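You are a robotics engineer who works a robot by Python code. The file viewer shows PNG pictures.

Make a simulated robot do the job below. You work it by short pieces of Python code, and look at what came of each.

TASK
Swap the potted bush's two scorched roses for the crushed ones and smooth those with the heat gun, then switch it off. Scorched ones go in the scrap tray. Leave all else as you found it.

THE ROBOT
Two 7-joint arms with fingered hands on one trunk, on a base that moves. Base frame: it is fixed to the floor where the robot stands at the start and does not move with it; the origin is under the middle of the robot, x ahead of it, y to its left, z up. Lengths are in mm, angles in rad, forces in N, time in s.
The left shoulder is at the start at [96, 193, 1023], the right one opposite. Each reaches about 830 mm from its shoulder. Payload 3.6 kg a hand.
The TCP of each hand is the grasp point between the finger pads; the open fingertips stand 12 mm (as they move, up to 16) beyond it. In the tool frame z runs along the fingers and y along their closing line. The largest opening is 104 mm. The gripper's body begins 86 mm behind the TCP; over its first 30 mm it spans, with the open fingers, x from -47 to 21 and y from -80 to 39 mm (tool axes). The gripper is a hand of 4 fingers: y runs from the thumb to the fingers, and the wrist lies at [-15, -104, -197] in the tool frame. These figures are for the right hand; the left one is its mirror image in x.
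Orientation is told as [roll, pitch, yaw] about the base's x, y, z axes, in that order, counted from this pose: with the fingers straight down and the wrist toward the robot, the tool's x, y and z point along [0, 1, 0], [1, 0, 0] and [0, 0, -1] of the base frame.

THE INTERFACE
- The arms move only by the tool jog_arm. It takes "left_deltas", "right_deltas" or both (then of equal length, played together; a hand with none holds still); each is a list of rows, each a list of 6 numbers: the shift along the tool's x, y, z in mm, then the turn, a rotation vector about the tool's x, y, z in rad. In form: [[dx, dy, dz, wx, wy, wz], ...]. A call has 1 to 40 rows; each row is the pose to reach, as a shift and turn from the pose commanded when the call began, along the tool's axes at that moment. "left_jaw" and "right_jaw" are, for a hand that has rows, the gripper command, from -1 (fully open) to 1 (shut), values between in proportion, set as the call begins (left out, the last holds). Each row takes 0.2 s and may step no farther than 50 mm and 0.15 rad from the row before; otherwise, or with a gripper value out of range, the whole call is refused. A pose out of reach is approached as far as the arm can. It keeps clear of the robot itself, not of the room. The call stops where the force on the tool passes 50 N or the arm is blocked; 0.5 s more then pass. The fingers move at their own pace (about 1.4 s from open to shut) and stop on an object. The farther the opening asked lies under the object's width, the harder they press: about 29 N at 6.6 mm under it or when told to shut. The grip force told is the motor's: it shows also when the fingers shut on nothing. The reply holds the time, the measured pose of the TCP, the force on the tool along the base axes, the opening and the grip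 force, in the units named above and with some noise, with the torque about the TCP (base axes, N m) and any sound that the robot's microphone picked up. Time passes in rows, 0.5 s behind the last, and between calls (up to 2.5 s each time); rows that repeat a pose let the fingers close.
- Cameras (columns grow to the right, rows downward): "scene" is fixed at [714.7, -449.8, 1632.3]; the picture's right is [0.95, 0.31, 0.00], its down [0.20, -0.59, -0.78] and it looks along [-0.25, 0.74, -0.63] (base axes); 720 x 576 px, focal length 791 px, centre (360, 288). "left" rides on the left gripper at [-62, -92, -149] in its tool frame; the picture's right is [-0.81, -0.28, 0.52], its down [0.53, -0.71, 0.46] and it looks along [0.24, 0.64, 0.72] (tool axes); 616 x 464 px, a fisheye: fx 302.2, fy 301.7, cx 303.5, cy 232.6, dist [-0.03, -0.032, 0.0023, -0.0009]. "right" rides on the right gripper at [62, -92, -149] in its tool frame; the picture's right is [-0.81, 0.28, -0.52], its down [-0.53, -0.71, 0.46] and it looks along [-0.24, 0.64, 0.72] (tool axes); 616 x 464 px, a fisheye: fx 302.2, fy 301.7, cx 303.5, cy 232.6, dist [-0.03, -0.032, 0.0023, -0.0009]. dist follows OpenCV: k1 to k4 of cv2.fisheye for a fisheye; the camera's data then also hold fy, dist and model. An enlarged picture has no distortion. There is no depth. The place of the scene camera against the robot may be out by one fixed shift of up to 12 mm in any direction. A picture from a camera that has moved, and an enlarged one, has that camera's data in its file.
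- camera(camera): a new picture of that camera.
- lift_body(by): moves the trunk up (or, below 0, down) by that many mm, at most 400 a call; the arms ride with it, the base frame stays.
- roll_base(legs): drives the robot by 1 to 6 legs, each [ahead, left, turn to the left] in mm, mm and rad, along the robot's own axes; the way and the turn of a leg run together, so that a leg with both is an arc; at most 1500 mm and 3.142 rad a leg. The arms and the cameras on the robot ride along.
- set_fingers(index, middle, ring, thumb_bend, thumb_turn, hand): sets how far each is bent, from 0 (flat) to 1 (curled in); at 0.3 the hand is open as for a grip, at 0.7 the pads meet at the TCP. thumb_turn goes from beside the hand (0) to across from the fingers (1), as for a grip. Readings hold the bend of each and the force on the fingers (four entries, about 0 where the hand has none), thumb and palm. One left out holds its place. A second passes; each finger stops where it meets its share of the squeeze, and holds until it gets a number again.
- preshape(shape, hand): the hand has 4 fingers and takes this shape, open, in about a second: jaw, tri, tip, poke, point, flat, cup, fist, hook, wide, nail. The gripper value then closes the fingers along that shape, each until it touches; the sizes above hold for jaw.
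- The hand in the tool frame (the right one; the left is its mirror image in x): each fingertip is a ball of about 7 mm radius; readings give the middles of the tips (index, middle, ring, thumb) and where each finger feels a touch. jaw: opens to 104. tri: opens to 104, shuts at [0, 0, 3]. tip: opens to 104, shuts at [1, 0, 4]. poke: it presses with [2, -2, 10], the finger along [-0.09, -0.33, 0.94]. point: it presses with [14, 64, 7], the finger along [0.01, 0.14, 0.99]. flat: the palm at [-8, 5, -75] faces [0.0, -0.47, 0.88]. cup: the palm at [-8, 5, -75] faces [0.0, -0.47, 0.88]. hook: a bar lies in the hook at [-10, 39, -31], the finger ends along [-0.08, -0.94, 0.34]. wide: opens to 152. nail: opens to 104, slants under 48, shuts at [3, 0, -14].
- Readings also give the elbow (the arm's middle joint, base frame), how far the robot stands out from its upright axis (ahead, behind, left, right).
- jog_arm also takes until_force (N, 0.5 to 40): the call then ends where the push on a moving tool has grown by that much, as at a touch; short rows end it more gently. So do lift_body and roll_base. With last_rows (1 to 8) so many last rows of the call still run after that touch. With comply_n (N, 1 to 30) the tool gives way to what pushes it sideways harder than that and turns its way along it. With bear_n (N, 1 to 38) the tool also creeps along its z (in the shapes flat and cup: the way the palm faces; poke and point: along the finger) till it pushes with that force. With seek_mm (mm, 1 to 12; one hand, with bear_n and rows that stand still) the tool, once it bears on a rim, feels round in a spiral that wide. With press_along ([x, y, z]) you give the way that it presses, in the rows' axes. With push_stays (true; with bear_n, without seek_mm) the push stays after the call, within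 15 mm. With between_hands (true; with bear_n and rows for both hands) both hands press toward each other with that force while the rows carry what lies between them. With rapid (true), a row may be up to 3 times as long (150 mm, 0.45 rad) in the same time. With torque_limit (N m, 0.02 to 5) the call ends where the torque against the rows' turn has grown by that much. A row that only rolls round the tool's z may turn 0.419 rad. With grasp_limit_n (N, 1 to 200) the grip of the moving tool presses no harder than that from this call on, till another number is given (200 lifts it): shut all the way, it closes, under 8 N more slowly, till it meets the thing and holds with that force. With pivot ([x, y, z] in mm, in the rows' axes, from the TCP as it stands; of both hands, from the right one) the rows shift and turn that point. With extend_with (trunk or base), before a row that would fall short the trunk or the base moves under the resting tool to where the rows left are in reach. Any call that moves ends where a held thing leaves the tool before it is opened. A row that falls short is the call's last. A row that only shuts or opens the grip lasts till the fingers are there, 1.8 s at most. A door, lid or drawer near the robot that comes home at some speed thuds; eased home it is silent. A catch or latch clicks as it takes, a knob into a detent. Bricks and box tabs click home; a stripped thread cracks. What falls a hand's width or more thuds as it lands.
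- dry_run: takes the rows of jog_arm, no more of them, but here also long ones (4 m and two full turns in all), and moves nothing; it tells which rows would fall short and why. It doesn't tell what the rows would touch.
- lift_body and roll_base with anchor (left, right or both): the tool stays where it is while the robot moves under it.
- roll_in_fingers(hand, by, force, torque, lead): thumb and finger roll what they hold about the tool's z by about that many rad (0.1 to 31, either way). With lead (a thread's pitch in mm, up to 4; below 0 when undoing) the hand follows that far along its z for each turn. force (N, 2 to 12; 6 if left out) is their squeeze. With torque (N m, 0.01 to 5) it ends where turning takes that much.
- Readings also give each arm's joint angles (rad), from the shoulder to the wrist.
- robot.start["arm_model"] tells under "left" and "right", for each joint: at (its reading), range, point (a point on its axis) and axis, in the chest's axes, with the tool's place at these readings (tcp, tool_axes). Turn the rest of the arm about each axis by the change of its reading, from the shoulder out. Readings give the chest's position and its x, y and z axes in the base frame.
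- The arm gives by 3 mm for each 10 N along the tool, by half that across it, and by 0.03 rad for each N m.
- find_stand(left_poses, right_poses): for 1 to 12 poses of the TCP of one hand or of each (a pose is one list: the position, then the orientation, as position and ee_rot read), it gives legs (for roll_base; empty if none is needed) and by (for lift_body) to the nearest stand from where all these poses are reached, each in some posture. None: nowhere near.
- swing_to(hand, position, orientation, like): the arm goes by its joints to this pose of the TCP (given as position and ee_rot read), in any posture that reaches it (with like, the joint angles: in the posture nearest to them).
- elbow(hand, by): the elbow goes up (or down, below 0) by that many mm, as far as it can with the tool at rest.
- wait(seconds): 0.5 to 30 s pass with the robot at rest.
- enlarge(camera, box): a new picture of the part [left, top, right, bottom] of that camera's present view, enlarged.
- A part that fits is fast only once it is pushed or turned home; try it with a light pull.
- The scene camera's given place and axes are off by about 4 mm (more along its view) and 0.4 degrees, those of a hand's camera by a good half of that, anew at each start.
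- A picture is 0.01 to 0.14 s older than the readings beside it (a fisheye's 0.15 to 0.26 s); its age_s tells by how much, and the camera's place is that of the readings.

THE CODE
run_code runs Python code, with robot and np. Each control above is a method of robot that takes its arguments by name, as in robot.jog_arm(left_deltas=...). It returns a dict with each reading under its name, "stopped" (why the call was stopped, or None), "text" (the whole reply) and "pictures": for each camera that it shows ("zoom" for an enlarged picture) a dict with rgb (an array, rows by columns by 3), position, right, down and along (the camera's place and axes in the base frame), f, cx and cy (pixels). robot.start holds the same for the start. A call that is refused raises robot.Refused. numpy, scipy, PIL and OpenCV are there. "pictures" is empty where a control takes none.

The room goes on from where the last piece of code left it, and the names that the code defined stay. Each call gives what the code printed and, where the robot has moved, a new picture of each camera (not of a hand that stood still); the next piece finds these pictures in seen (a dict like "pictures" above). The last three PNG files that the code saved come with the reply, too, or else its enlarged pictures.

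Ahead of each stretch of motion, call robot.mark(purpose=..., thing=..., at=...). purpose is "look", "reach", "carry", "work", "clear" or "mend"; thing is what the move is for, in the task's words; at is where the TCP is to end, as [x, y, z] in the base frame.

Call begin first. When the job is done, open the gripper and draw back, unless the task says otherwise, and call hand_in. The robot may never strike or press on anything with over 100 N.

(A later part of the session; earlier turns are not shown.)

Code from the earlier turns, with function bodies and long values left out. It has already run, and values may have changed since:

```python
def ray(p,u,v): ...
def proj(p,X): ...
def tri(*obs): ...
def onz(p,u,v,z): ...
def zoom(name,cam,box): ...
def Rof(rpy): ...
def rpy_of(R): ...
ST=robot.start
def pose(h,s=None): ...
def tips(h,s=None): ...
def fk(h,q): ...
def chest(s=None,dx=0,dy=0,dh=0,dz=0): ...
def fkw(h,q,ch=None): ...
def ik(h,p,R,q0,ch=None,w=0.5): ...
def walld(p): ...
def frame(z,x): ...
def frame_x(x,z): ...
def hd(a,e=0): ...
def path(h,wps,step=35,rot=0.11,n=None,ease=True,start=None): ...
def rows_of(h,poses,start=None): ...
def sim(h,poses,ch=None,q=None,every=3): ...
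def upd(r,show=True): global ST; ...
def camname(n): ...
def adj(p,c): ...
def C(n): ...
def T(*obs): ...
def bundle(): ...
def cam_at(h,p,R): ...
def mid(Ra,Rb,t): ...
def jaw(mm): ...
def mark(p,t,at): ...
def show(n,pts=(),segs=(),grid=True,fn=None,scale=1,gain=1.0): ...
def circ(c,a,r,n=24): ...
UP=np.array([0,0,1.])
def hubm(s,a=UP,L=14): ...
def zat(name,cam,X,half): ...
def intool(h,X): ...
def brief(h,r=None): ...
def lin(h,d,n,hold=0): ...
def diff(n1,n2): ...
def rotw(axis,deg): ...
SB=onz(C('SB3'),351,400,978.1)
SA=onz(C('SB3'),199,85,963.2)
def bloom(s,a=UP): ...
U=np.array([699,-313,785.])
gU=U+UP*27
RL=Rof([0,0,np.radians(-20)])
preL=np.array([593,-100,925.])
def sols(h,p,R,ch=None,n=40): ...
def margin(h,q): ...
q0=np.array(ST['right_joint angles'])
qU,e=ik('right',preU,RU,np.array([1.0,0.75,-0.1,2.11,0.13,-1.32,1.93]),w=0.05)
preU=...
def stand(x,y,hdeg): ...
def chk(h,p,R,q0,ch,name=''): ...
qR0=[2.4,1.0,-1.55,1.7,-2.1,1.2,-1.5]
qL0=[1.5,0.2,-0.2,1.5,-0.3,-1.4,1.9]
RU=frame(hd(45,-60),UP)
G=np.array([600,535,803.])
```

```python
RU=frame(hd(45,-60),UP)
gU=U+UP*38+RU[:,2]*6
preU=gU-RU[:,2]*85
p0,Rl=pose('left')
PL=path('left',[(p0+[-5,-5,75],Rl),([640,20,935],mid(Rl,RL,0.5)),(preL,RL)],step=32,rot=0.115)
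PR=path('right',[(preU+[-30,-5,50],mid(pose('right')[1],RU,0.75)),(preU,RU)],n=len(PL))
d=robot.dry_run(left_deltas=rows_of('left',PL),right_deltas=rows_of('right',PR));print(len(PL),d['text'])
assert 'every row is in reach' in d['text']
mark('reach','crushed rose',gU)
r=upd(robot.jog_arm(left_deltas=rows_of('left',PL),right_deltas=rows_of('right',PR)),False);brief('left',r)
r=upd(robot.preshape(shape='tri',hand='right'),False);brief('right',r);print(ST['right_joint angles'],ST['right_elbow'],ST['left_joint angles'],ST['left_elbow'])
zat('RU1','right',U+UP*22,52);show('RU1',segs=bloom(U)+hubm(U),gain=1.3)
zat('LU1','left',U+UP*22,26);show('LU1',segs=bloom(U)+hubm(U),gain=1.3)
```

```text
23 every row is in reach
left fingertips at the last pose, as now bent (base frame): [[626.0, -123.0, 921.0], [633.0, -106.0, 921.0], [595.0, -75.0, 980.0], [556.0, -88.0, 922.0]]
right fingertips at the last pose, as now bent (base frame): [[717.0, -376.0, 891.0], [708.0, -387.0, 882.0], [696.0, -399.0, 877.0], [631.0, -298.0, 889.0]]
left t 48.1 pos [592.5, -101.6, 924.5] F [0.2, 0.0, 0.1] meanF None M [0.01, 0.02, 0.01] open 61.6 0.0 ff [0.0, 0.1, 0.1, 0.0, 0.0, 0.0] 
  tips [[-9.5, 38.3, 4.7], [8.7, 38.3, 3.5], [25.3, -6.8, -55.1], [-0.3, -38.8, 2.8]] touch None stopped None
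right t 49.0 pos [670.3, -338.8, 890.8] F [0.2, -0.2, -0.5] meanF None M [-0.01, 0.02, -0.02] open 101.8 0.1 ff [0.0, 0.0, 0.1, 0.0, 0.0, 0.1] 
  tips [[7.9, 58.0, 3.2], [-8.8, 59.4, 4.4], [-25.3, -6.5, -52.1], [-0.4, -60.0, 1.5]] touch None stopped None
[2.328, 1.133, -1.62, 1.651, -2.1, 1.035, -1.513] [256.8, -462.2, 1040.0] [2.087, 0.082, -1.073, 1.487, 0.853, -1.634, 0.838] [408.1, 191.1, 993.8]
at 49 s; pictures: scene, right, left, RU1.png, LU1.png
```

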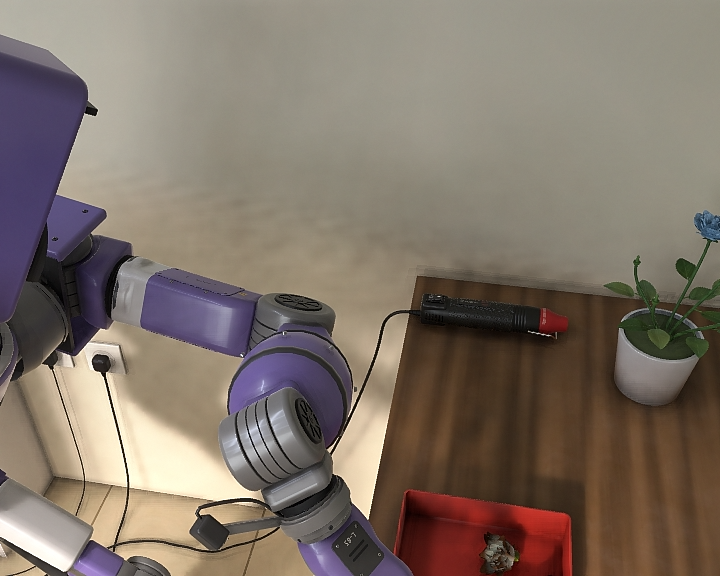

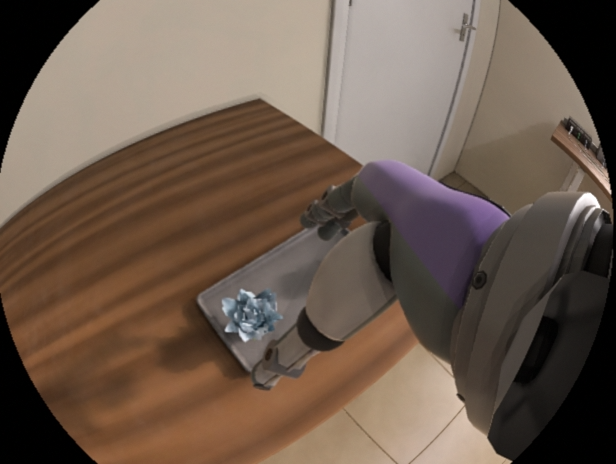

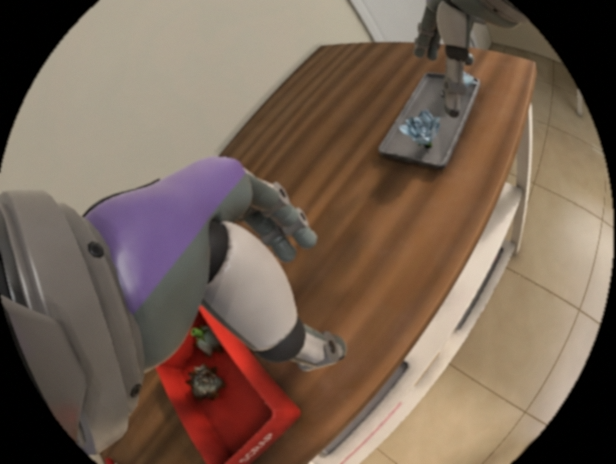

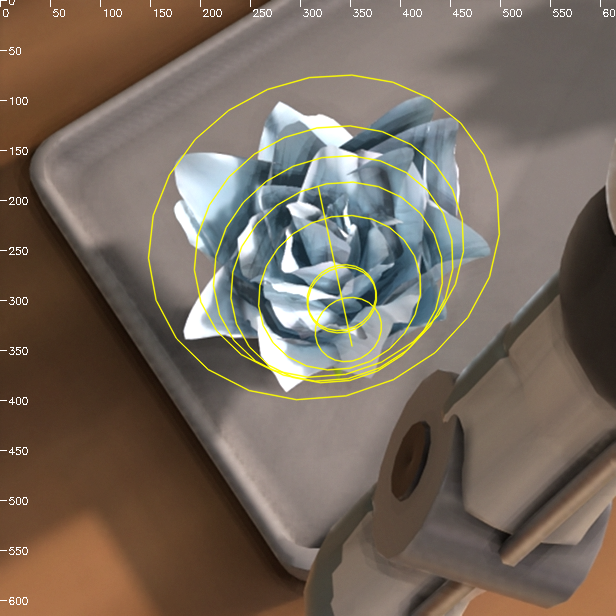

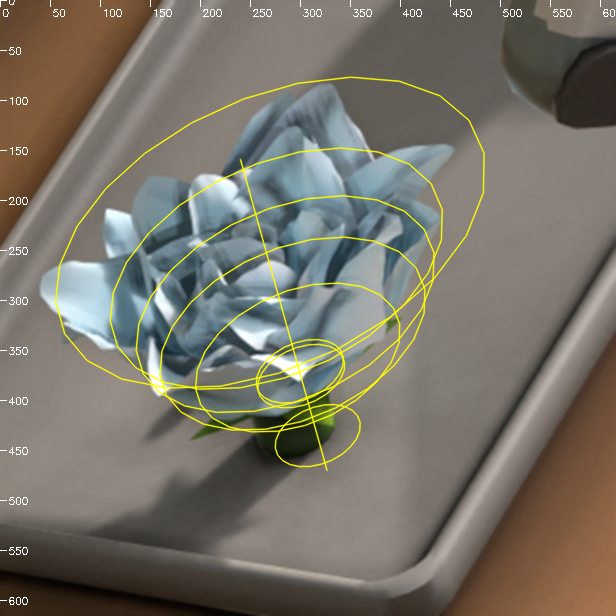

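```python
print('hub',T(('LU1',293,428),('Rc1',270,432)))
print('tipA',T(('LU1',452,149),('Rc1',482,378),('RU1',490,252)))
print('tipB',T(('LU1',160,394),('Rc1',187,308),('RU1',185,337)))
print('tipC',T(('LU1',43,290),('Rc1',225,180),('RU1',178,158)))
print('tipD',T(('LU1',300,378),('Rc1',332,427),('RU1',287,390)))
zat('LT1','left',[715,-340,790],52);show('LT1',gain=1.2)
print('tray corner BL',T(('Rcr',22,211),('RU1',36,170)))
```

```text
hub (array([ 710.434, -319.172,  774.453]), [0.7, 0.7])
tipA (array([ 684.54 , -334.945,  823.725]), [1.3, 0.7, 0.6])
tipB (array([ 693.87 , -286.998,  823.598]), [1.2, 0.7, 0.5])
tipC (array([ 722.506, -296.025,  825.803]), [1.1, 1.1, 0.4])
tipD (array([ 678.204, -301.524,  820.029]), [5.1, 8.6, 3.7])
tray corner BL (array([ 752.186, -271.607,  793.05 ]), [0.8, 0.8])
at 49 s; pictures: LT1.png
```

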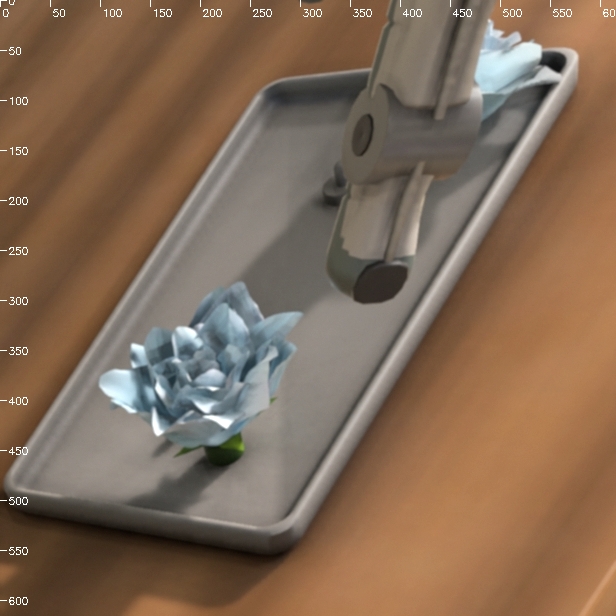

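```python
U=np.array([700,-312.5,786.])
gU=U+UP*37+RU[:,2]*6
P=path('right',[(gU,RU)],step=17)
mark('reach','crushed rose',gU)
r=upd(robot.jog_arm(right_deltas=rows_of('right',P),right_jaw=jaw(72),until_force=4),False);brief('right',r)
zat('RU2','right',U+UP*30,70);show('RU2',segs=bloom(U),pts=tips('right'),gain=1.2)
zat('LU2','left',U+UP*22,36);show('LU2',segs=bloom(U),pts=tips('right'),gain=1.2)
print(intool('right',U+UP*37))
```

```text
right t 52.8 pos [702.8, -312.0, 817.1] F [0.5, -0.8, 0.1] meanF None M [0.0, 0.0, 0.03] open 71.1 0.1 ff [0.0, 0.1, 0.0, 0.1, 0.0, 0.0] 
  tips [[8.5, 43.3, 4.1], [-8.9, 42.6, 3.5], [-25.0, -7.3, -55.2], [0.2, -43.8, 2.8]] touch None stopped None
[ 0.931 -1.607 -6.281]
at 53 s; pictures: scene, right, RU2.png, LU2.png
```

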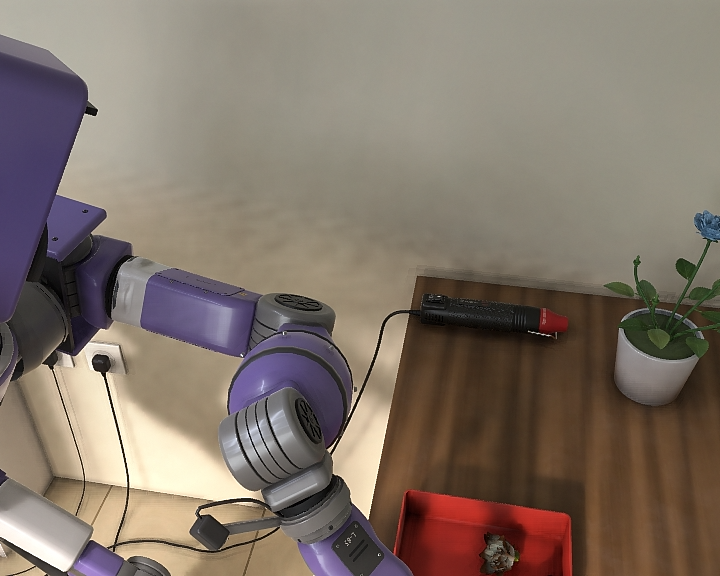

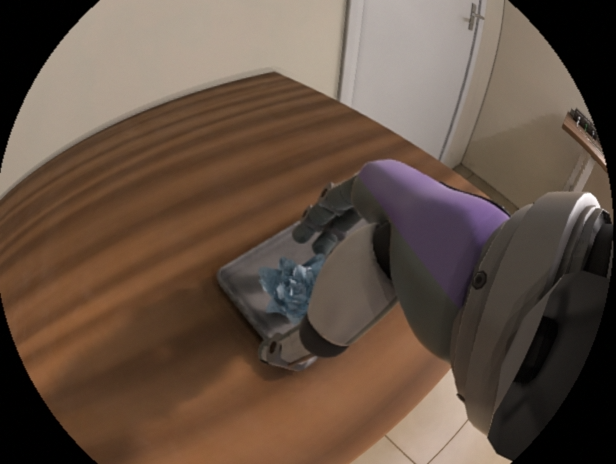

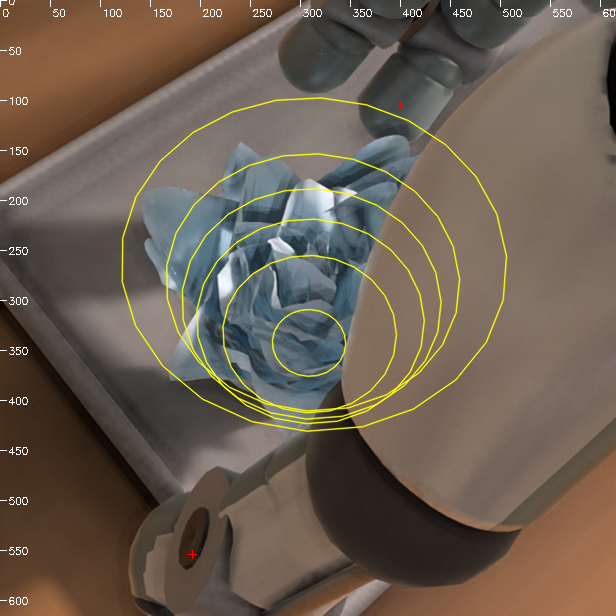

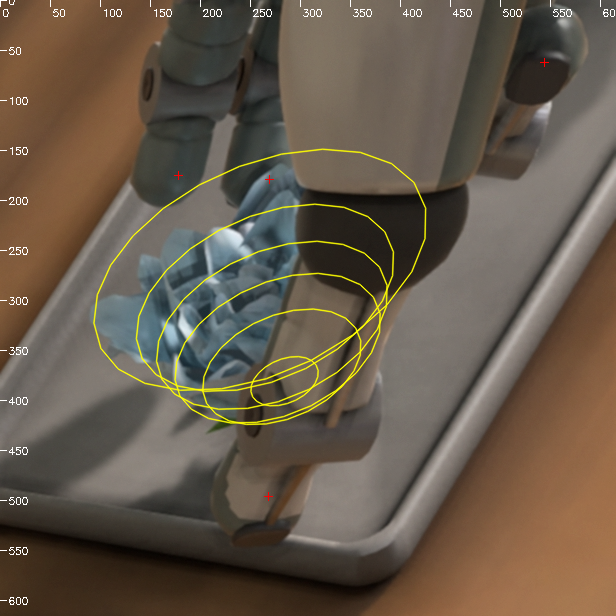

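```python
r=upd(robot.jog_arm(right_deltas=[[0.5,-1.0,0,0,0,0]]*12,right_jaw=1,grasp_limit_n=4.5),False);brief('right',r);print(ST['right_bend'])
def touches(h,r,S,a=UP):
    p,R=pose(h)
    for t in r.get(h+'_touch') or []:
        if t is not None: w=p+R@np.array(t)-S;hh=w@a;print('touch rel',w,'h %.1f r %.1f'%(hh,np.linalg.norm(w-hh*a)))
touches('right',r,U)
zat('RU3','right',U+UP*30,70);show('RU3',gain=1.3)
zat('LU3','left',U+UP*22,36);show('LU3',gain=1.3)
```

```text
right t 55.4 pos [702.7, -310.8, 818.8] F [0.9, -0.8, 0.9] meanF [0.09, 0.15, 0.24] M [-0.02, -0.01, -0.01] open 31.9 4.4 ff [2.0, 2.0, 0.0, 0.1, 4.3, 0.0] 
  tips [[9.2, 21.4, 4.3], [-9.4, 21.9, 3.9], [-24.2, -6.5, -62.1], [0.4, -26.4, 2.8]] touch [[9.3, 17.3, 8.1], [-8.2, 17.5, 3.5], None, [1.0, -20.8, -1.6]] stopped None
[0.58, 0.58, 1.0, 0.56, 1.0]
touch rel [23.472 -2.087 30.435] h 30.4 r 23.6
touch rel [ 11.202 -14.494  25.644] h 25.6 r 18.3
touch rel [-11.879  16.533  34.707] h 34.7 r 20.4
at 55 s; pictures: scene, right, RU3.png, LU3.png
```

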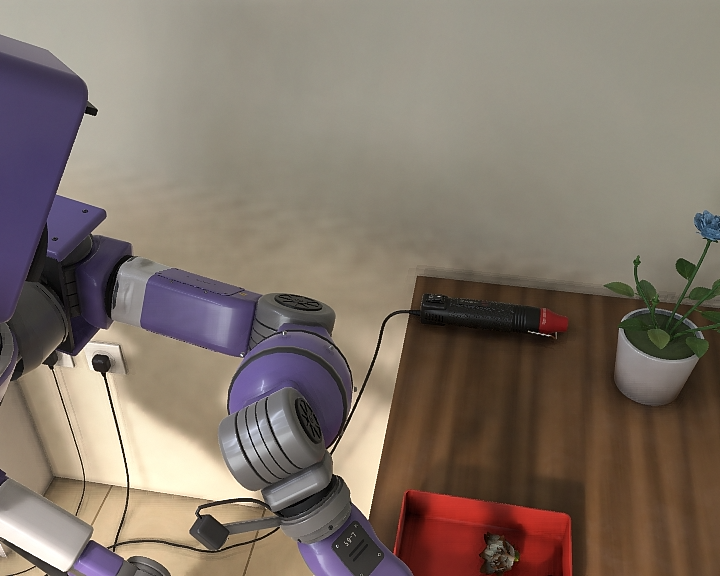

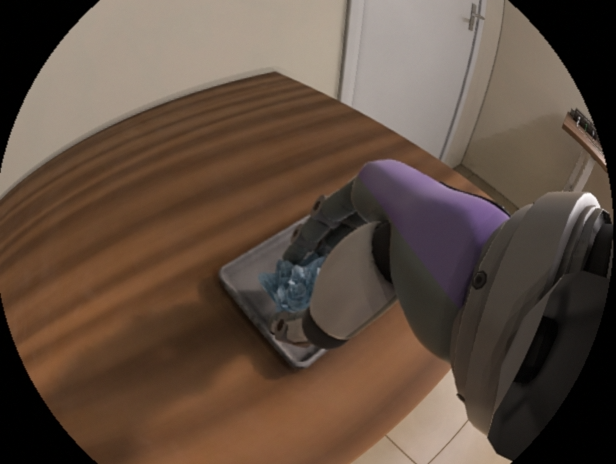

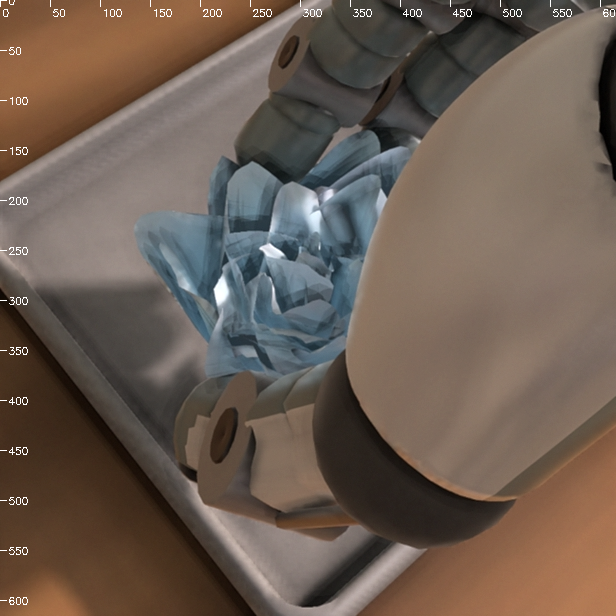

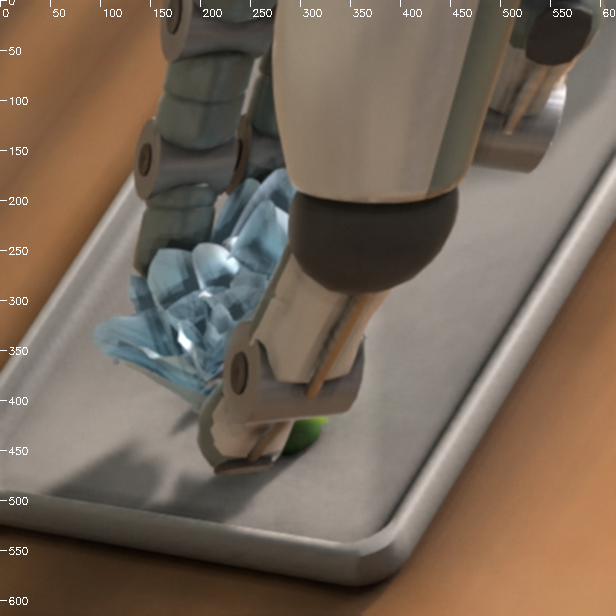

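```python
mark('carry','crushed rose',gU+UP*22)
r=upd(robot.jog_arm(right_deltas=lin('right',[0,0,22],9,1),until_force=3),False);brief('right',r);print(ST['right_bend'])
zat('RU4','right',U+UP*52,70);show('RU4',gain=1.3)
zat('LU4','left',U+UP*30,36);show('LU4',gain=1.3)
```

```text
right t 57.6 pos [702.8, -310.7, 839.1] F [0.0, -0.4, 0.4] meanF None M [0.02, 0.06, -0.01] open 32.3 4.0 ff [1.7, 2.1, 0.0, 0.0, 4.3, 0.1] 
  tips [[9.8, 21.0, 4.0], [-8.7, 23.0, 3.6], [-25.0, -5.9, -63.2], [0.4, -26.4, 2.8]] touch [[9.1, 16.8, 8.0], [-9.2, 17.8, 3.8], None, [1.0, -21.0, -2.0]] stopped None
[0.59, 0.58, 1.0, 0.56, 1.0]
at 58 s; pictures: scene, right, RU4.png, LU4.png
```

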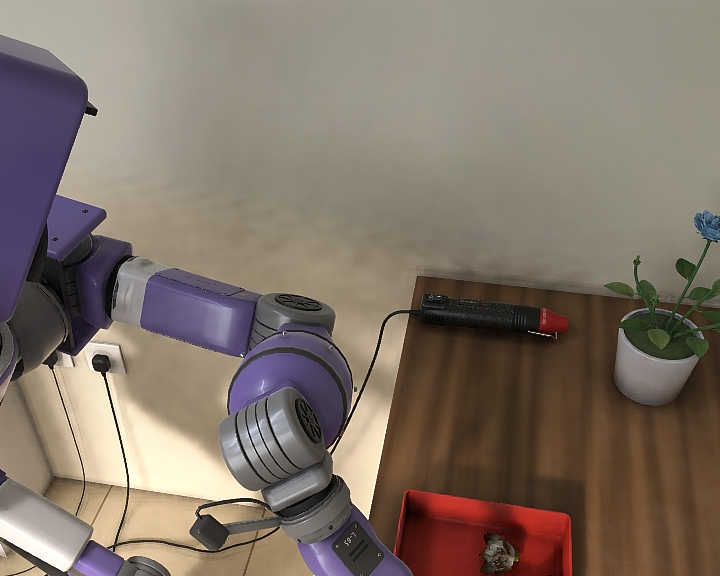

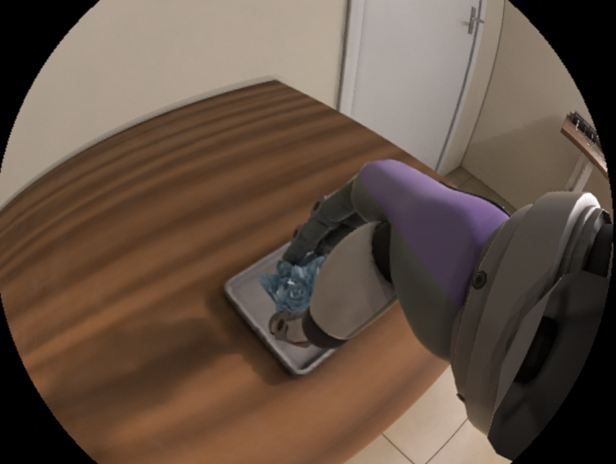

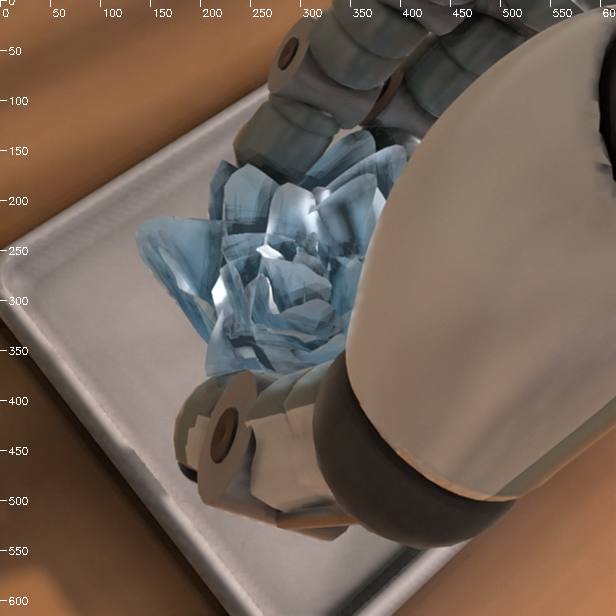

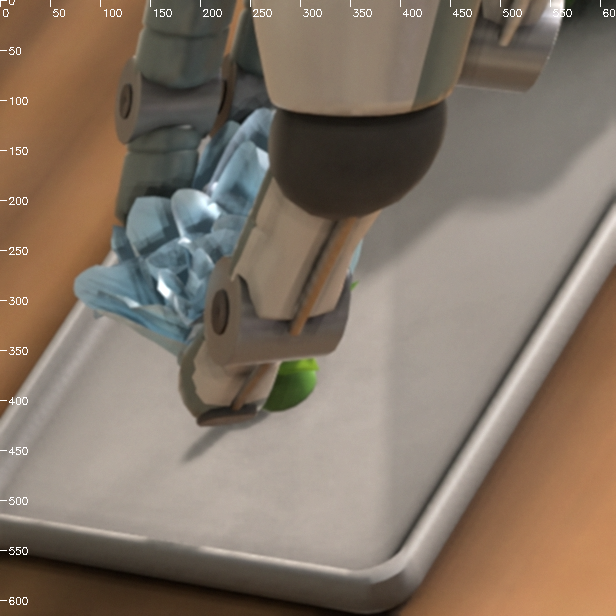

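```python
p0,Rr=pose('right')
wR=np.array([600,-430,985.])
P=path('right',[(p0+[-8,-5,50],Rr),(wR,rotw(UP,5)@Rr)],step=26)
sim('right',P)
mark('carry','crushed rose',wR)
r=upd(robot.jog_arm(right_deltas=rows_of('right',P)),False);brief('right',r)
p,R=pose('right');X=p-UP*20
zat('LU5','left',X,30);show('LU5',gain=1.3)
LY=np.array([724,-444,799.])
zat('LY1','left',LY,22);show('LY1',gain=1.2)
zat('RY1','right',LY,40);show('RY1',gain=1.2)
```

```text
0 e0.0 [ 2.24  1.01 -1.62  1.56 -2.18  1.   -1.43] elb [ 287. -441. 1026.] wr [ 549. -316. 1020.] wall [1039.  951.]
3 e0.0 [ 2.34  1.07 -1.57  1.59 -2.07  1.09 -1.54] elb [ 271. -451. 1044.] wr [ 533. -331. 1077.] wall [1048.  964.]
6 e0.0 [ 2.44  1.23 -1.52  1.63 -1.92  1.15 -1.77] elb [ 226. -476. 1052.] wr [ 491. -388. 1129.] wall [1066. 1015.]
9 e0.0 [ 2.48  1.38 -1.48  1.64 -1.8   1.17 -1.97] elb [ 181. -493. 1047.] wr [ 448. -448. 1149.] wall [1077. 1068.]
right t 60.1 pos [601.2, -428.7, 987.5] F [0.2, -0.7, -0.9] meanF None M [-0.03, 0.0, 0.0] open 32.2 4.6 ff [1.5, 2.0, 0.0, 0.0, 4.0, 0.0] 
  tips [[9.8, 21.0, 4.0], [-9.6, 21.6, 3.8], [-25.0, -5.9, -63.2], [0.5, -24.2, 3.6]] touch [[9.2, 18.0, 7.8], [-9.0, 17.4, 3.7], None, [1.4, -21.2, -2.2]] stopped None
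at 60 s; pictures: scene, right, LU5.png, LY1.png, RY1.png
```

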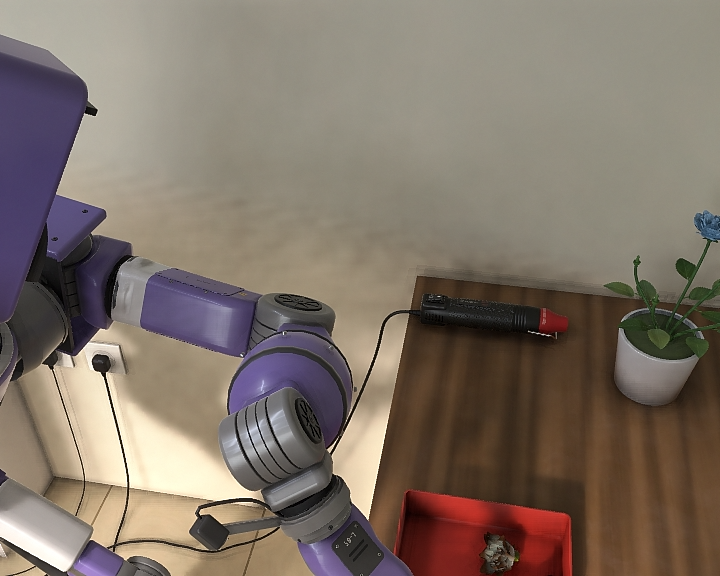

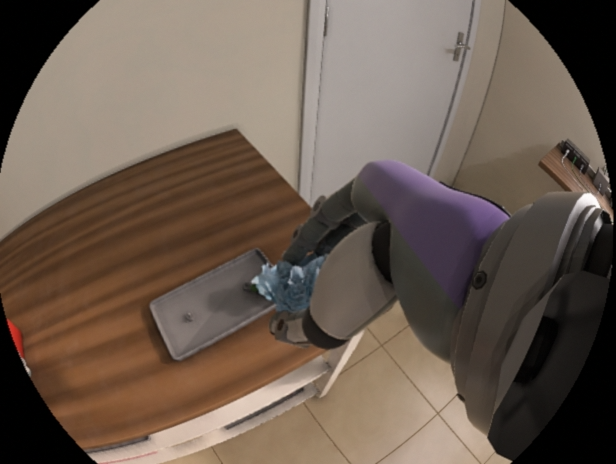

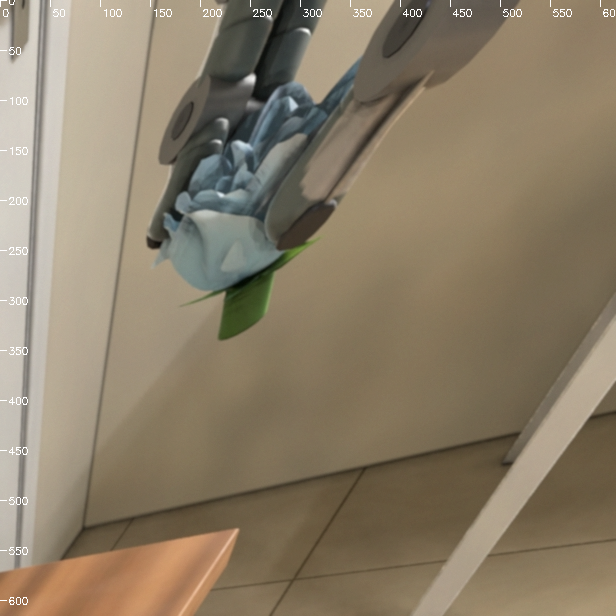

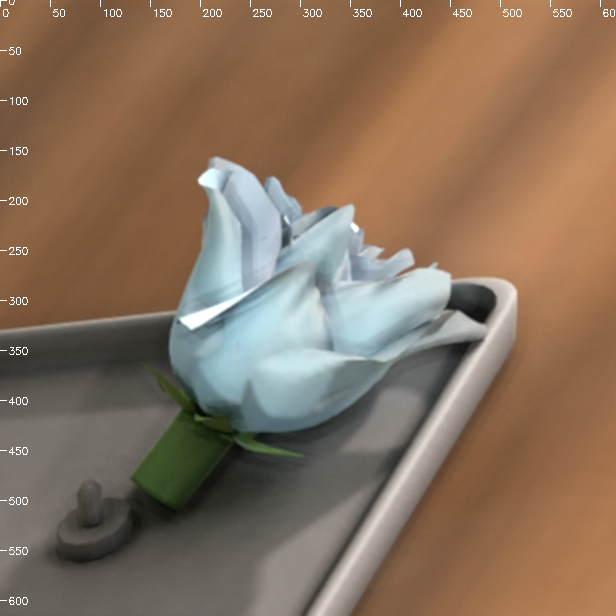

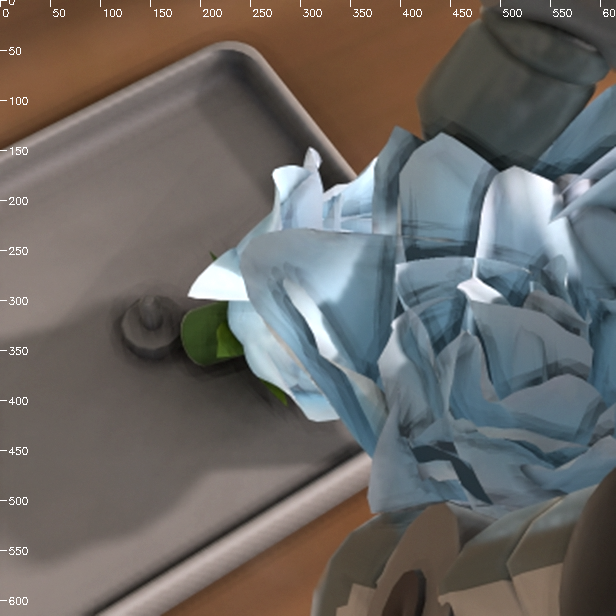

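```python
POSE={'LU5':pose('right')}
print('pegtip',T(('LY1',90,484),('RY1',152,305)),'pegbase',T(('LY1',94,521),('RY1',150,324)))
m,e=T(('LY1',154,492),('RY1',198,338));print('mouth',m,e)
t,e=T(('LY1',210,424),('RY1',243,328));print('top',t,e,(t-m)/np.linalg.norm(t-m),np.linalg.norm(t-m))
print('petal',T(('LY1',178,319),('RY1',189,293)),T(('LY1',200,180),('RY1',274,170)))
# axis from the planes through the hub's silhouette middle lines
def plane(n,a,b):
    c=C(n);nn=np.cross(ray(c,*a)[1],ray(c,*b)[1]);return nn/np.linalg.norm(nn)
n1=plane('LY1',(154,492),(345,255));n2=plane('Rc2',(232,327),(420,322));n3=plane('RY1',(198,338),(243,328))
A=np.array([n1,n2,n3*0.6]);ax=np.linalg.svd(A)[2][-1];ax*=np.sign(ax[2]);print(ax,np.degrees(np.arctan2(ax[1],ax[0])),np.degrees(np.arcsin(ax[2])),A@ax)
for el in (24,):
    ay=hd(np.degrees(np.arctan2(ax[1],ax[0])),el)
prof=[(13,6),(17,13),(22,17),(28,19),(34,21),(39,25)]
show('LY1',segs=bloom(m,ay)+hubm(m,ay,12),gain=1.2);show('Rc2',segs=bloom(m,ay)+hubm(m,ay,12),gain=1.2);show('RY1',segs=bloom(m,ay)+hubm(m,ay,12),gain=1.2)
print('tray corners',[onz(C('LY1'),*uv,791) for uv in [(505,285),(305,615)]])
```

```text
pegtip (array([ 737.004, -414.912,  796.507]), [1.1, 1.1]) pegbase (array([ 736.954, -414.023,  789.662]), [0.6, 0.6])
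mouth [ 730.424 -421.373  790.106] [0.7, 0.7]
top [ 724.482 -428.849  798.065] [0.7, 0.7] [-0.478 -0.601  0.64 ] 12.431723209637958
petal (array([ 719.207, -418.831,  825.932]), [1.9, 1.9]) (array([ 731.06 , -439.547,  833.814]), [0.5, 0.5])
[-0.512 -0.485  0.709] -136.5670196481266 45.15328088918548 [-0.008  0.007  0.003]
tray corners [array([ 703.396, -471.039,  791.   ]), array([ 687.902, -398.98 ,  791.   ])]
at 60 s; pictures: LY1.png, Rc2.png, RY1.png
```

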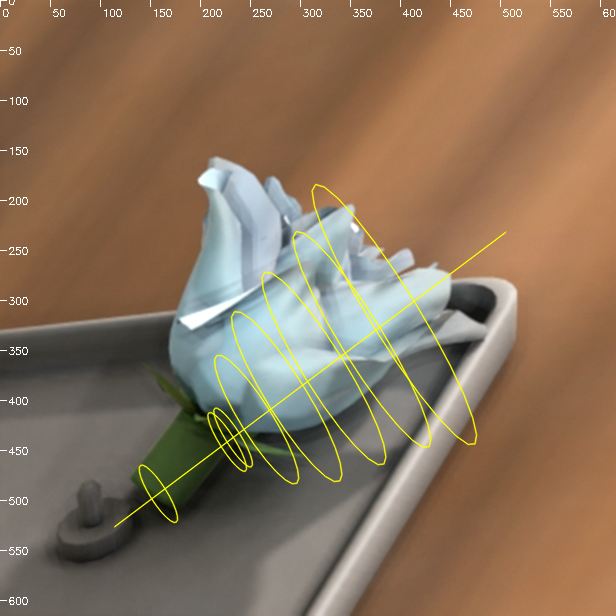

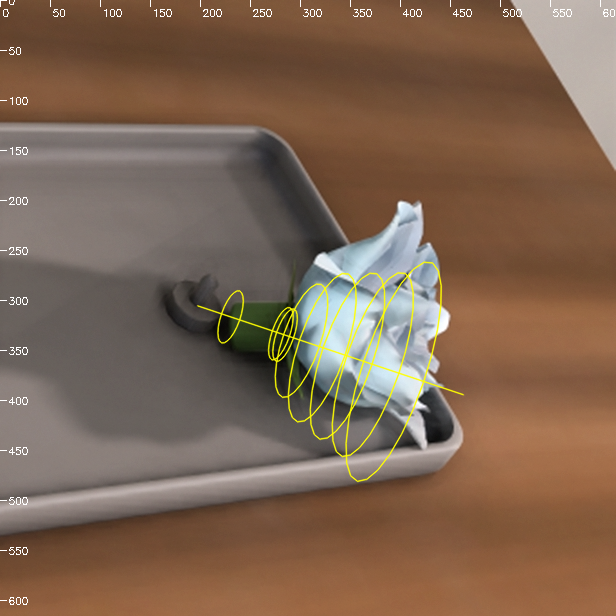

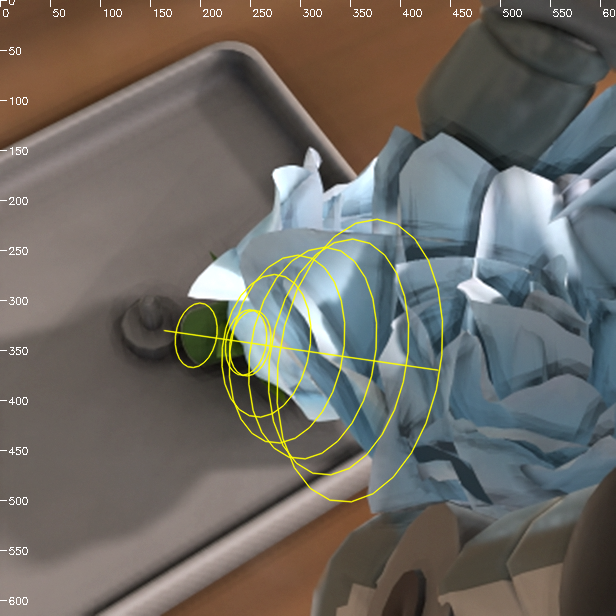

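```python
ay=hd(-132,43)
cY=m+ay*33
mark('reach','crushed rose',cY)
r=upd(robot.roll_base(legs=[[110,-320,0]]),False);brief('left',r);brief('right',r);print(ST['robot x, y, heading'],ST['stands out'])
zat('LY2','left',m+ay*22,40);show('LY2',segs=bloom(m,ay)+hubm(m,ay,12),gain=1.2)
zat('RY2','right',m+ay*22,26);show('RY2',segs=bloom(m,ay)+hubm(m,ay,12),gain=1.2)
show('LY1',segs=bloom(m,ay)+hubm(m,ay,12),gain=1.2)
```

```text
left t 63.7 pos [703.0, -418.2, 924.4] F [-0.3, 0.0, 0.5] meanF None M [-0.02, 0.03, 0.02] open 61.6 0.1 ff [0.0, 0.1, 0.0, 0.1, 0.1, 0.1] 
  tips [[-9.5, 38.3, 4.7], [8.7, 38.3, 3.5], [25.3, -6.8, -55.1], [-0.3, -38.8, 2.8]] touch None stopped None
right t 63.7 pos [712.0, -747.6, 987.3] F [-0.3, -0.7, -0.2] meanF None M [-0.03, 0.0, 0.0] open 32.2 4.0 ff [1.4, 2.0, 0.0, 0.0, 4.0, 0.1] 
  tips [[9.8, 21.0, 4.0], [-9.6, 21.6, 3.8], [-25.0, -5.9, -63.2], [0.5, -24.2, 3.6]] touch [[8.2, 17.0, 8.2], [-8.9, 17.0, 4.2], None, [1.4, -21.5, -2.3]] stopped None
[110.4, -322.1, 0.006] [664.0, 292.0, 261.0, 562.0]
at 64 s; pictures: scene, right, left, LY2.png, RY2.png, LY1.png
```

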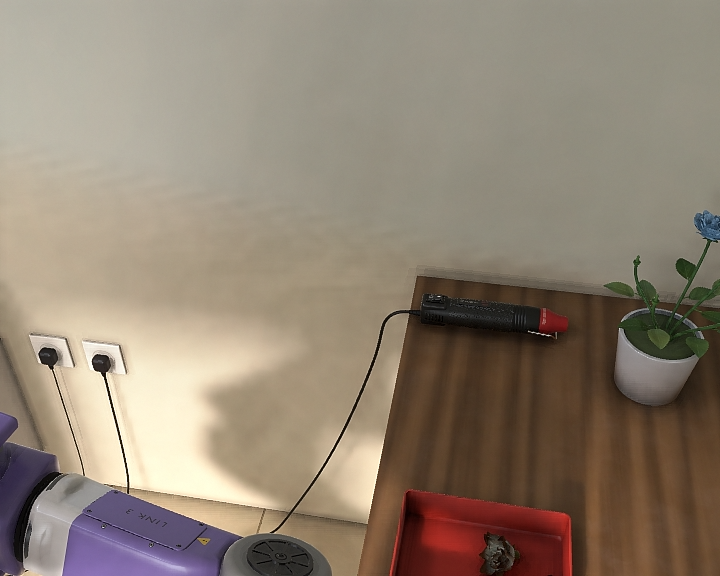

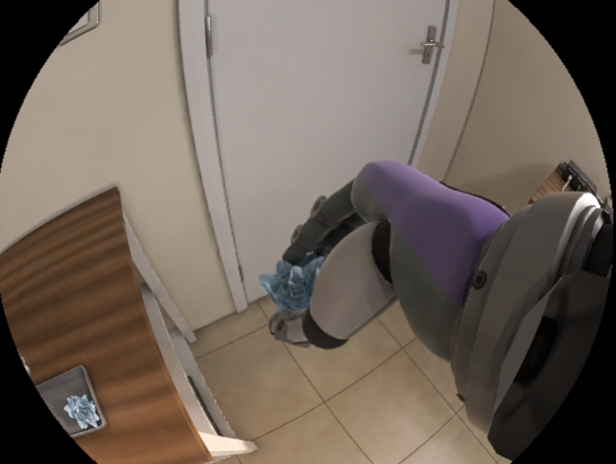

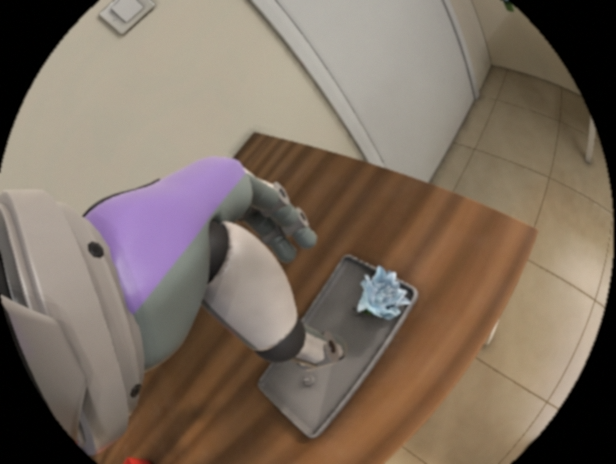

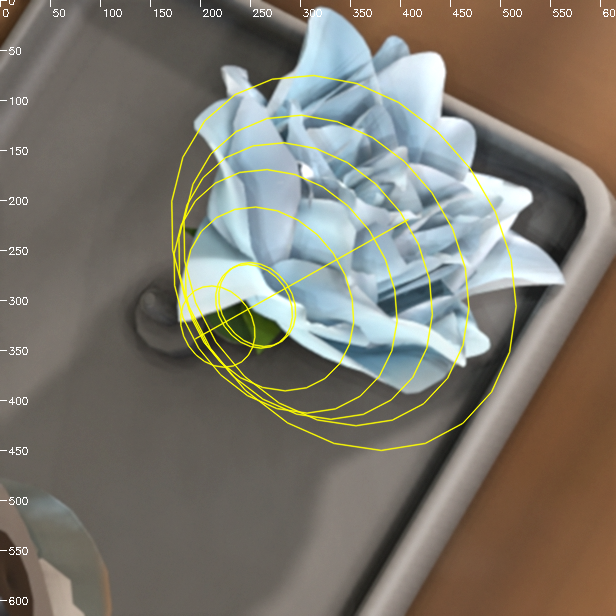

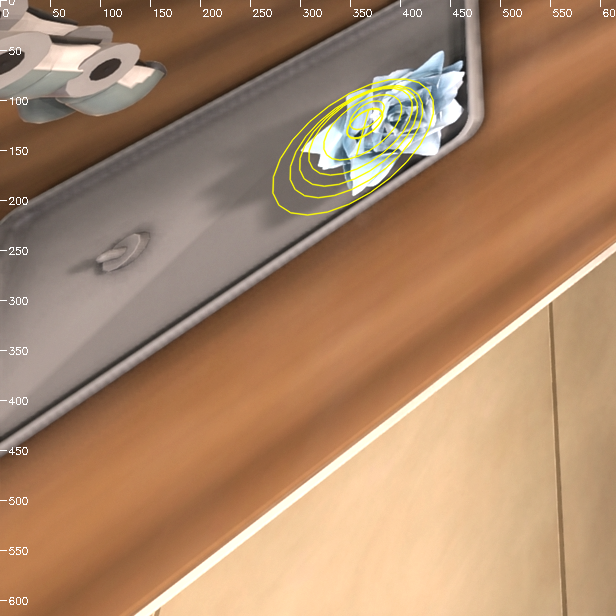

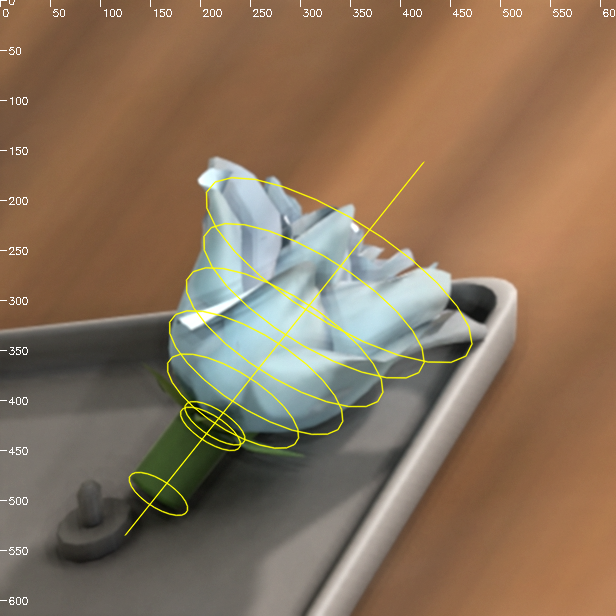

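```python
c,e=T(('LY2',362,208),('RY2',388,124),('LY1',328,277),('Rc2',400,322));print(c,e)
print('pegtip',T(('LY1',90,484),('RY1',152,305),('LY2',157,298)))
print('petal',T(('LY1',178,319),('RY1',189,293),('LY2',180,320)),T(('LY1',486,326),('LY2',564,283),('Rc2',425,447)),T(('LY1',200,180),('RY1',274,170),('LY2',195,124)))
ay=(c-m)/np.linalg.norm(c-m);print(np.linalg.norm(c-m),np.degrees(np.arctan2(ay[1],ay[0])),np.degrees(np.arcsin(ay[2])))
for n in ('LY2','LY1','Rc2'): show(n,segs=bloom(m,ay)+hubm(m,ay,12),gain=1.2)
```

```text
[ 716.191 -448.478  810.379] [0.6, 0.8, 1.0, 0.8]
pegtip (array([ 738.63 , -416.724,  794.2  ]), [1.4, 1.8, 1.4])
petal (array([ 719.66 , -420.134,  824.417]), [2.6, 1.6, 1.7]) (array([ 697.474, -459.463,  792.06 ]), [1.8, 0.3, 1.4]) (array([ 732.035, -440.904,  832.414]), [0.8, 1.1, 1.0])
36.71854648372454 -117.7051922578506 33.5118148842668
at 64 s; pictures: LY2.png, LY1.png, Rc2.png
```

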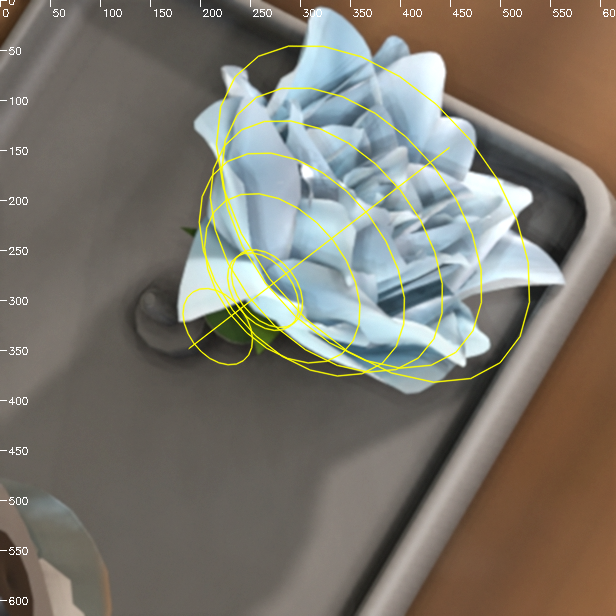

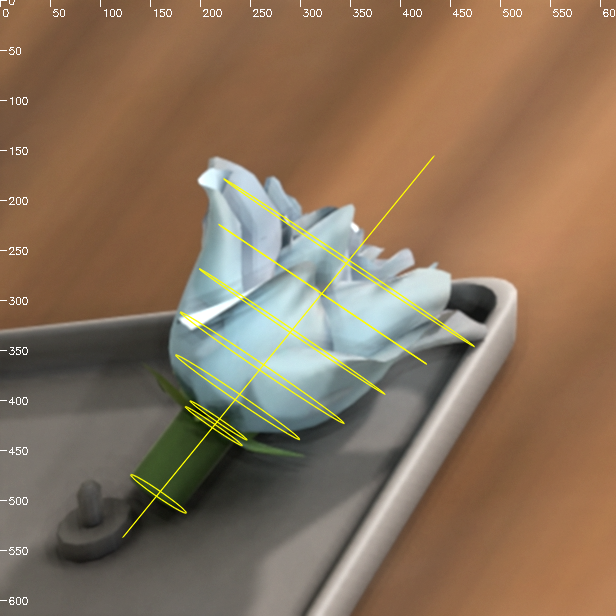

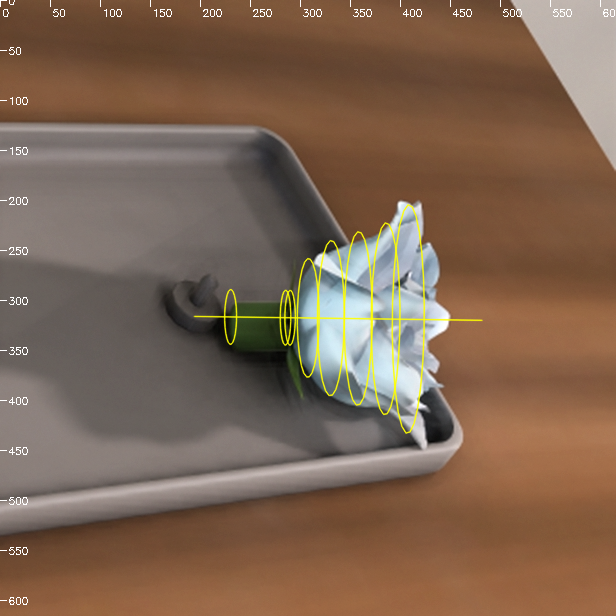

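```python
ay=hd(-118,34);mY=c-ay*36.7
RY=frame(-hd(-118,74),-hd(-118,0))
gY=mY+ay*29+UP*1.0-RY[:,2]*1.5
print(gY,rpy_of(RY))
P=path('left',[(gY-RY[:,2]*50,RY),(gY,RY)],step=18,rot=0.09)
sim('left',P);d=robot.dry_run(left_deltas=rows_of('left',P));print(d['text'])
assert 'every row is in reach' in d['text']
mark('reach','crushed rose',gY)
r=upd(robot.jog_arm(left_deltas=rows_of('left',P),left_jaw=jaw(66),until_force=3),False);brief('left',r)
zat('LY3','left',mY+ay*28,70);show('LY3',segs=bloom(mY,ay),pts=tips('left'),gain=1.2)
zat('RY3','right',mY+ay*22,22);show('RY3',segs=bloom(mY,ay),pts=tips('left'),gain=1.2)
print(intool('left',mY+ay*29))
```

```text
[ 718.994 -443.206  808.515] [ 0.279  0.    -0.489]
0 e0.0 [ 2.09  0.06 -1.11  1.47  0.83 -1.63  0.82] elb [ 520. -135.  995.] wr [ 607. -385. 1112.] wall [ 768. 1028.]
3 e0.0 [ 2.08 -0.04 -1.25  1.37  0.74 -1.56  0.73] elb [ 516. -169.  989.] wr [ 603. -434. 1064.] wall [ 801. 1076.]
6 e0.0 [ 2.01 -0.03 -1.33  1.36  0.67 -1.49  0.72] elb [ 514. -165.  966.] wr [ 606. -435. 1014.] wall [ 797. 1077.]
7 e0.0 [ 1.99 -0.01 -1.34  1.37  0.66 -1.47  0.72] elb [ 513. -159.  959.] wr [ 608. -429. 1002.] wall [ 792. 1072.]
every row is in reach
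left fingertips at the last pose, as now bent (base frame): [[750.0, -469.0, 802.0], [758.0, -454.0, 807.0], [718.0, -434.0, 868.0], [686.0, -426.0, 806.0]]
left t 69.3 pos [719.1, -446.2, 808.6] F [-0.1, -0.2, 0.0] meanF None M [0.0, 0.0, 0.01] open 65.1 0.0 ff [0.0, 0.1, 0.1, 0.1, 0.0, 0.1] 
  tips [[-8.5, 39.8, 4.4], [9.0, 40.2, 4.0], [25.3, -6.8, -55.1], [-0.2, -41.3, 4.3]] touch None stopped None
[ 2.193 -1.513  3.252]
at 69 s; pictures: scene, left, LY3.png, RY3.png
```

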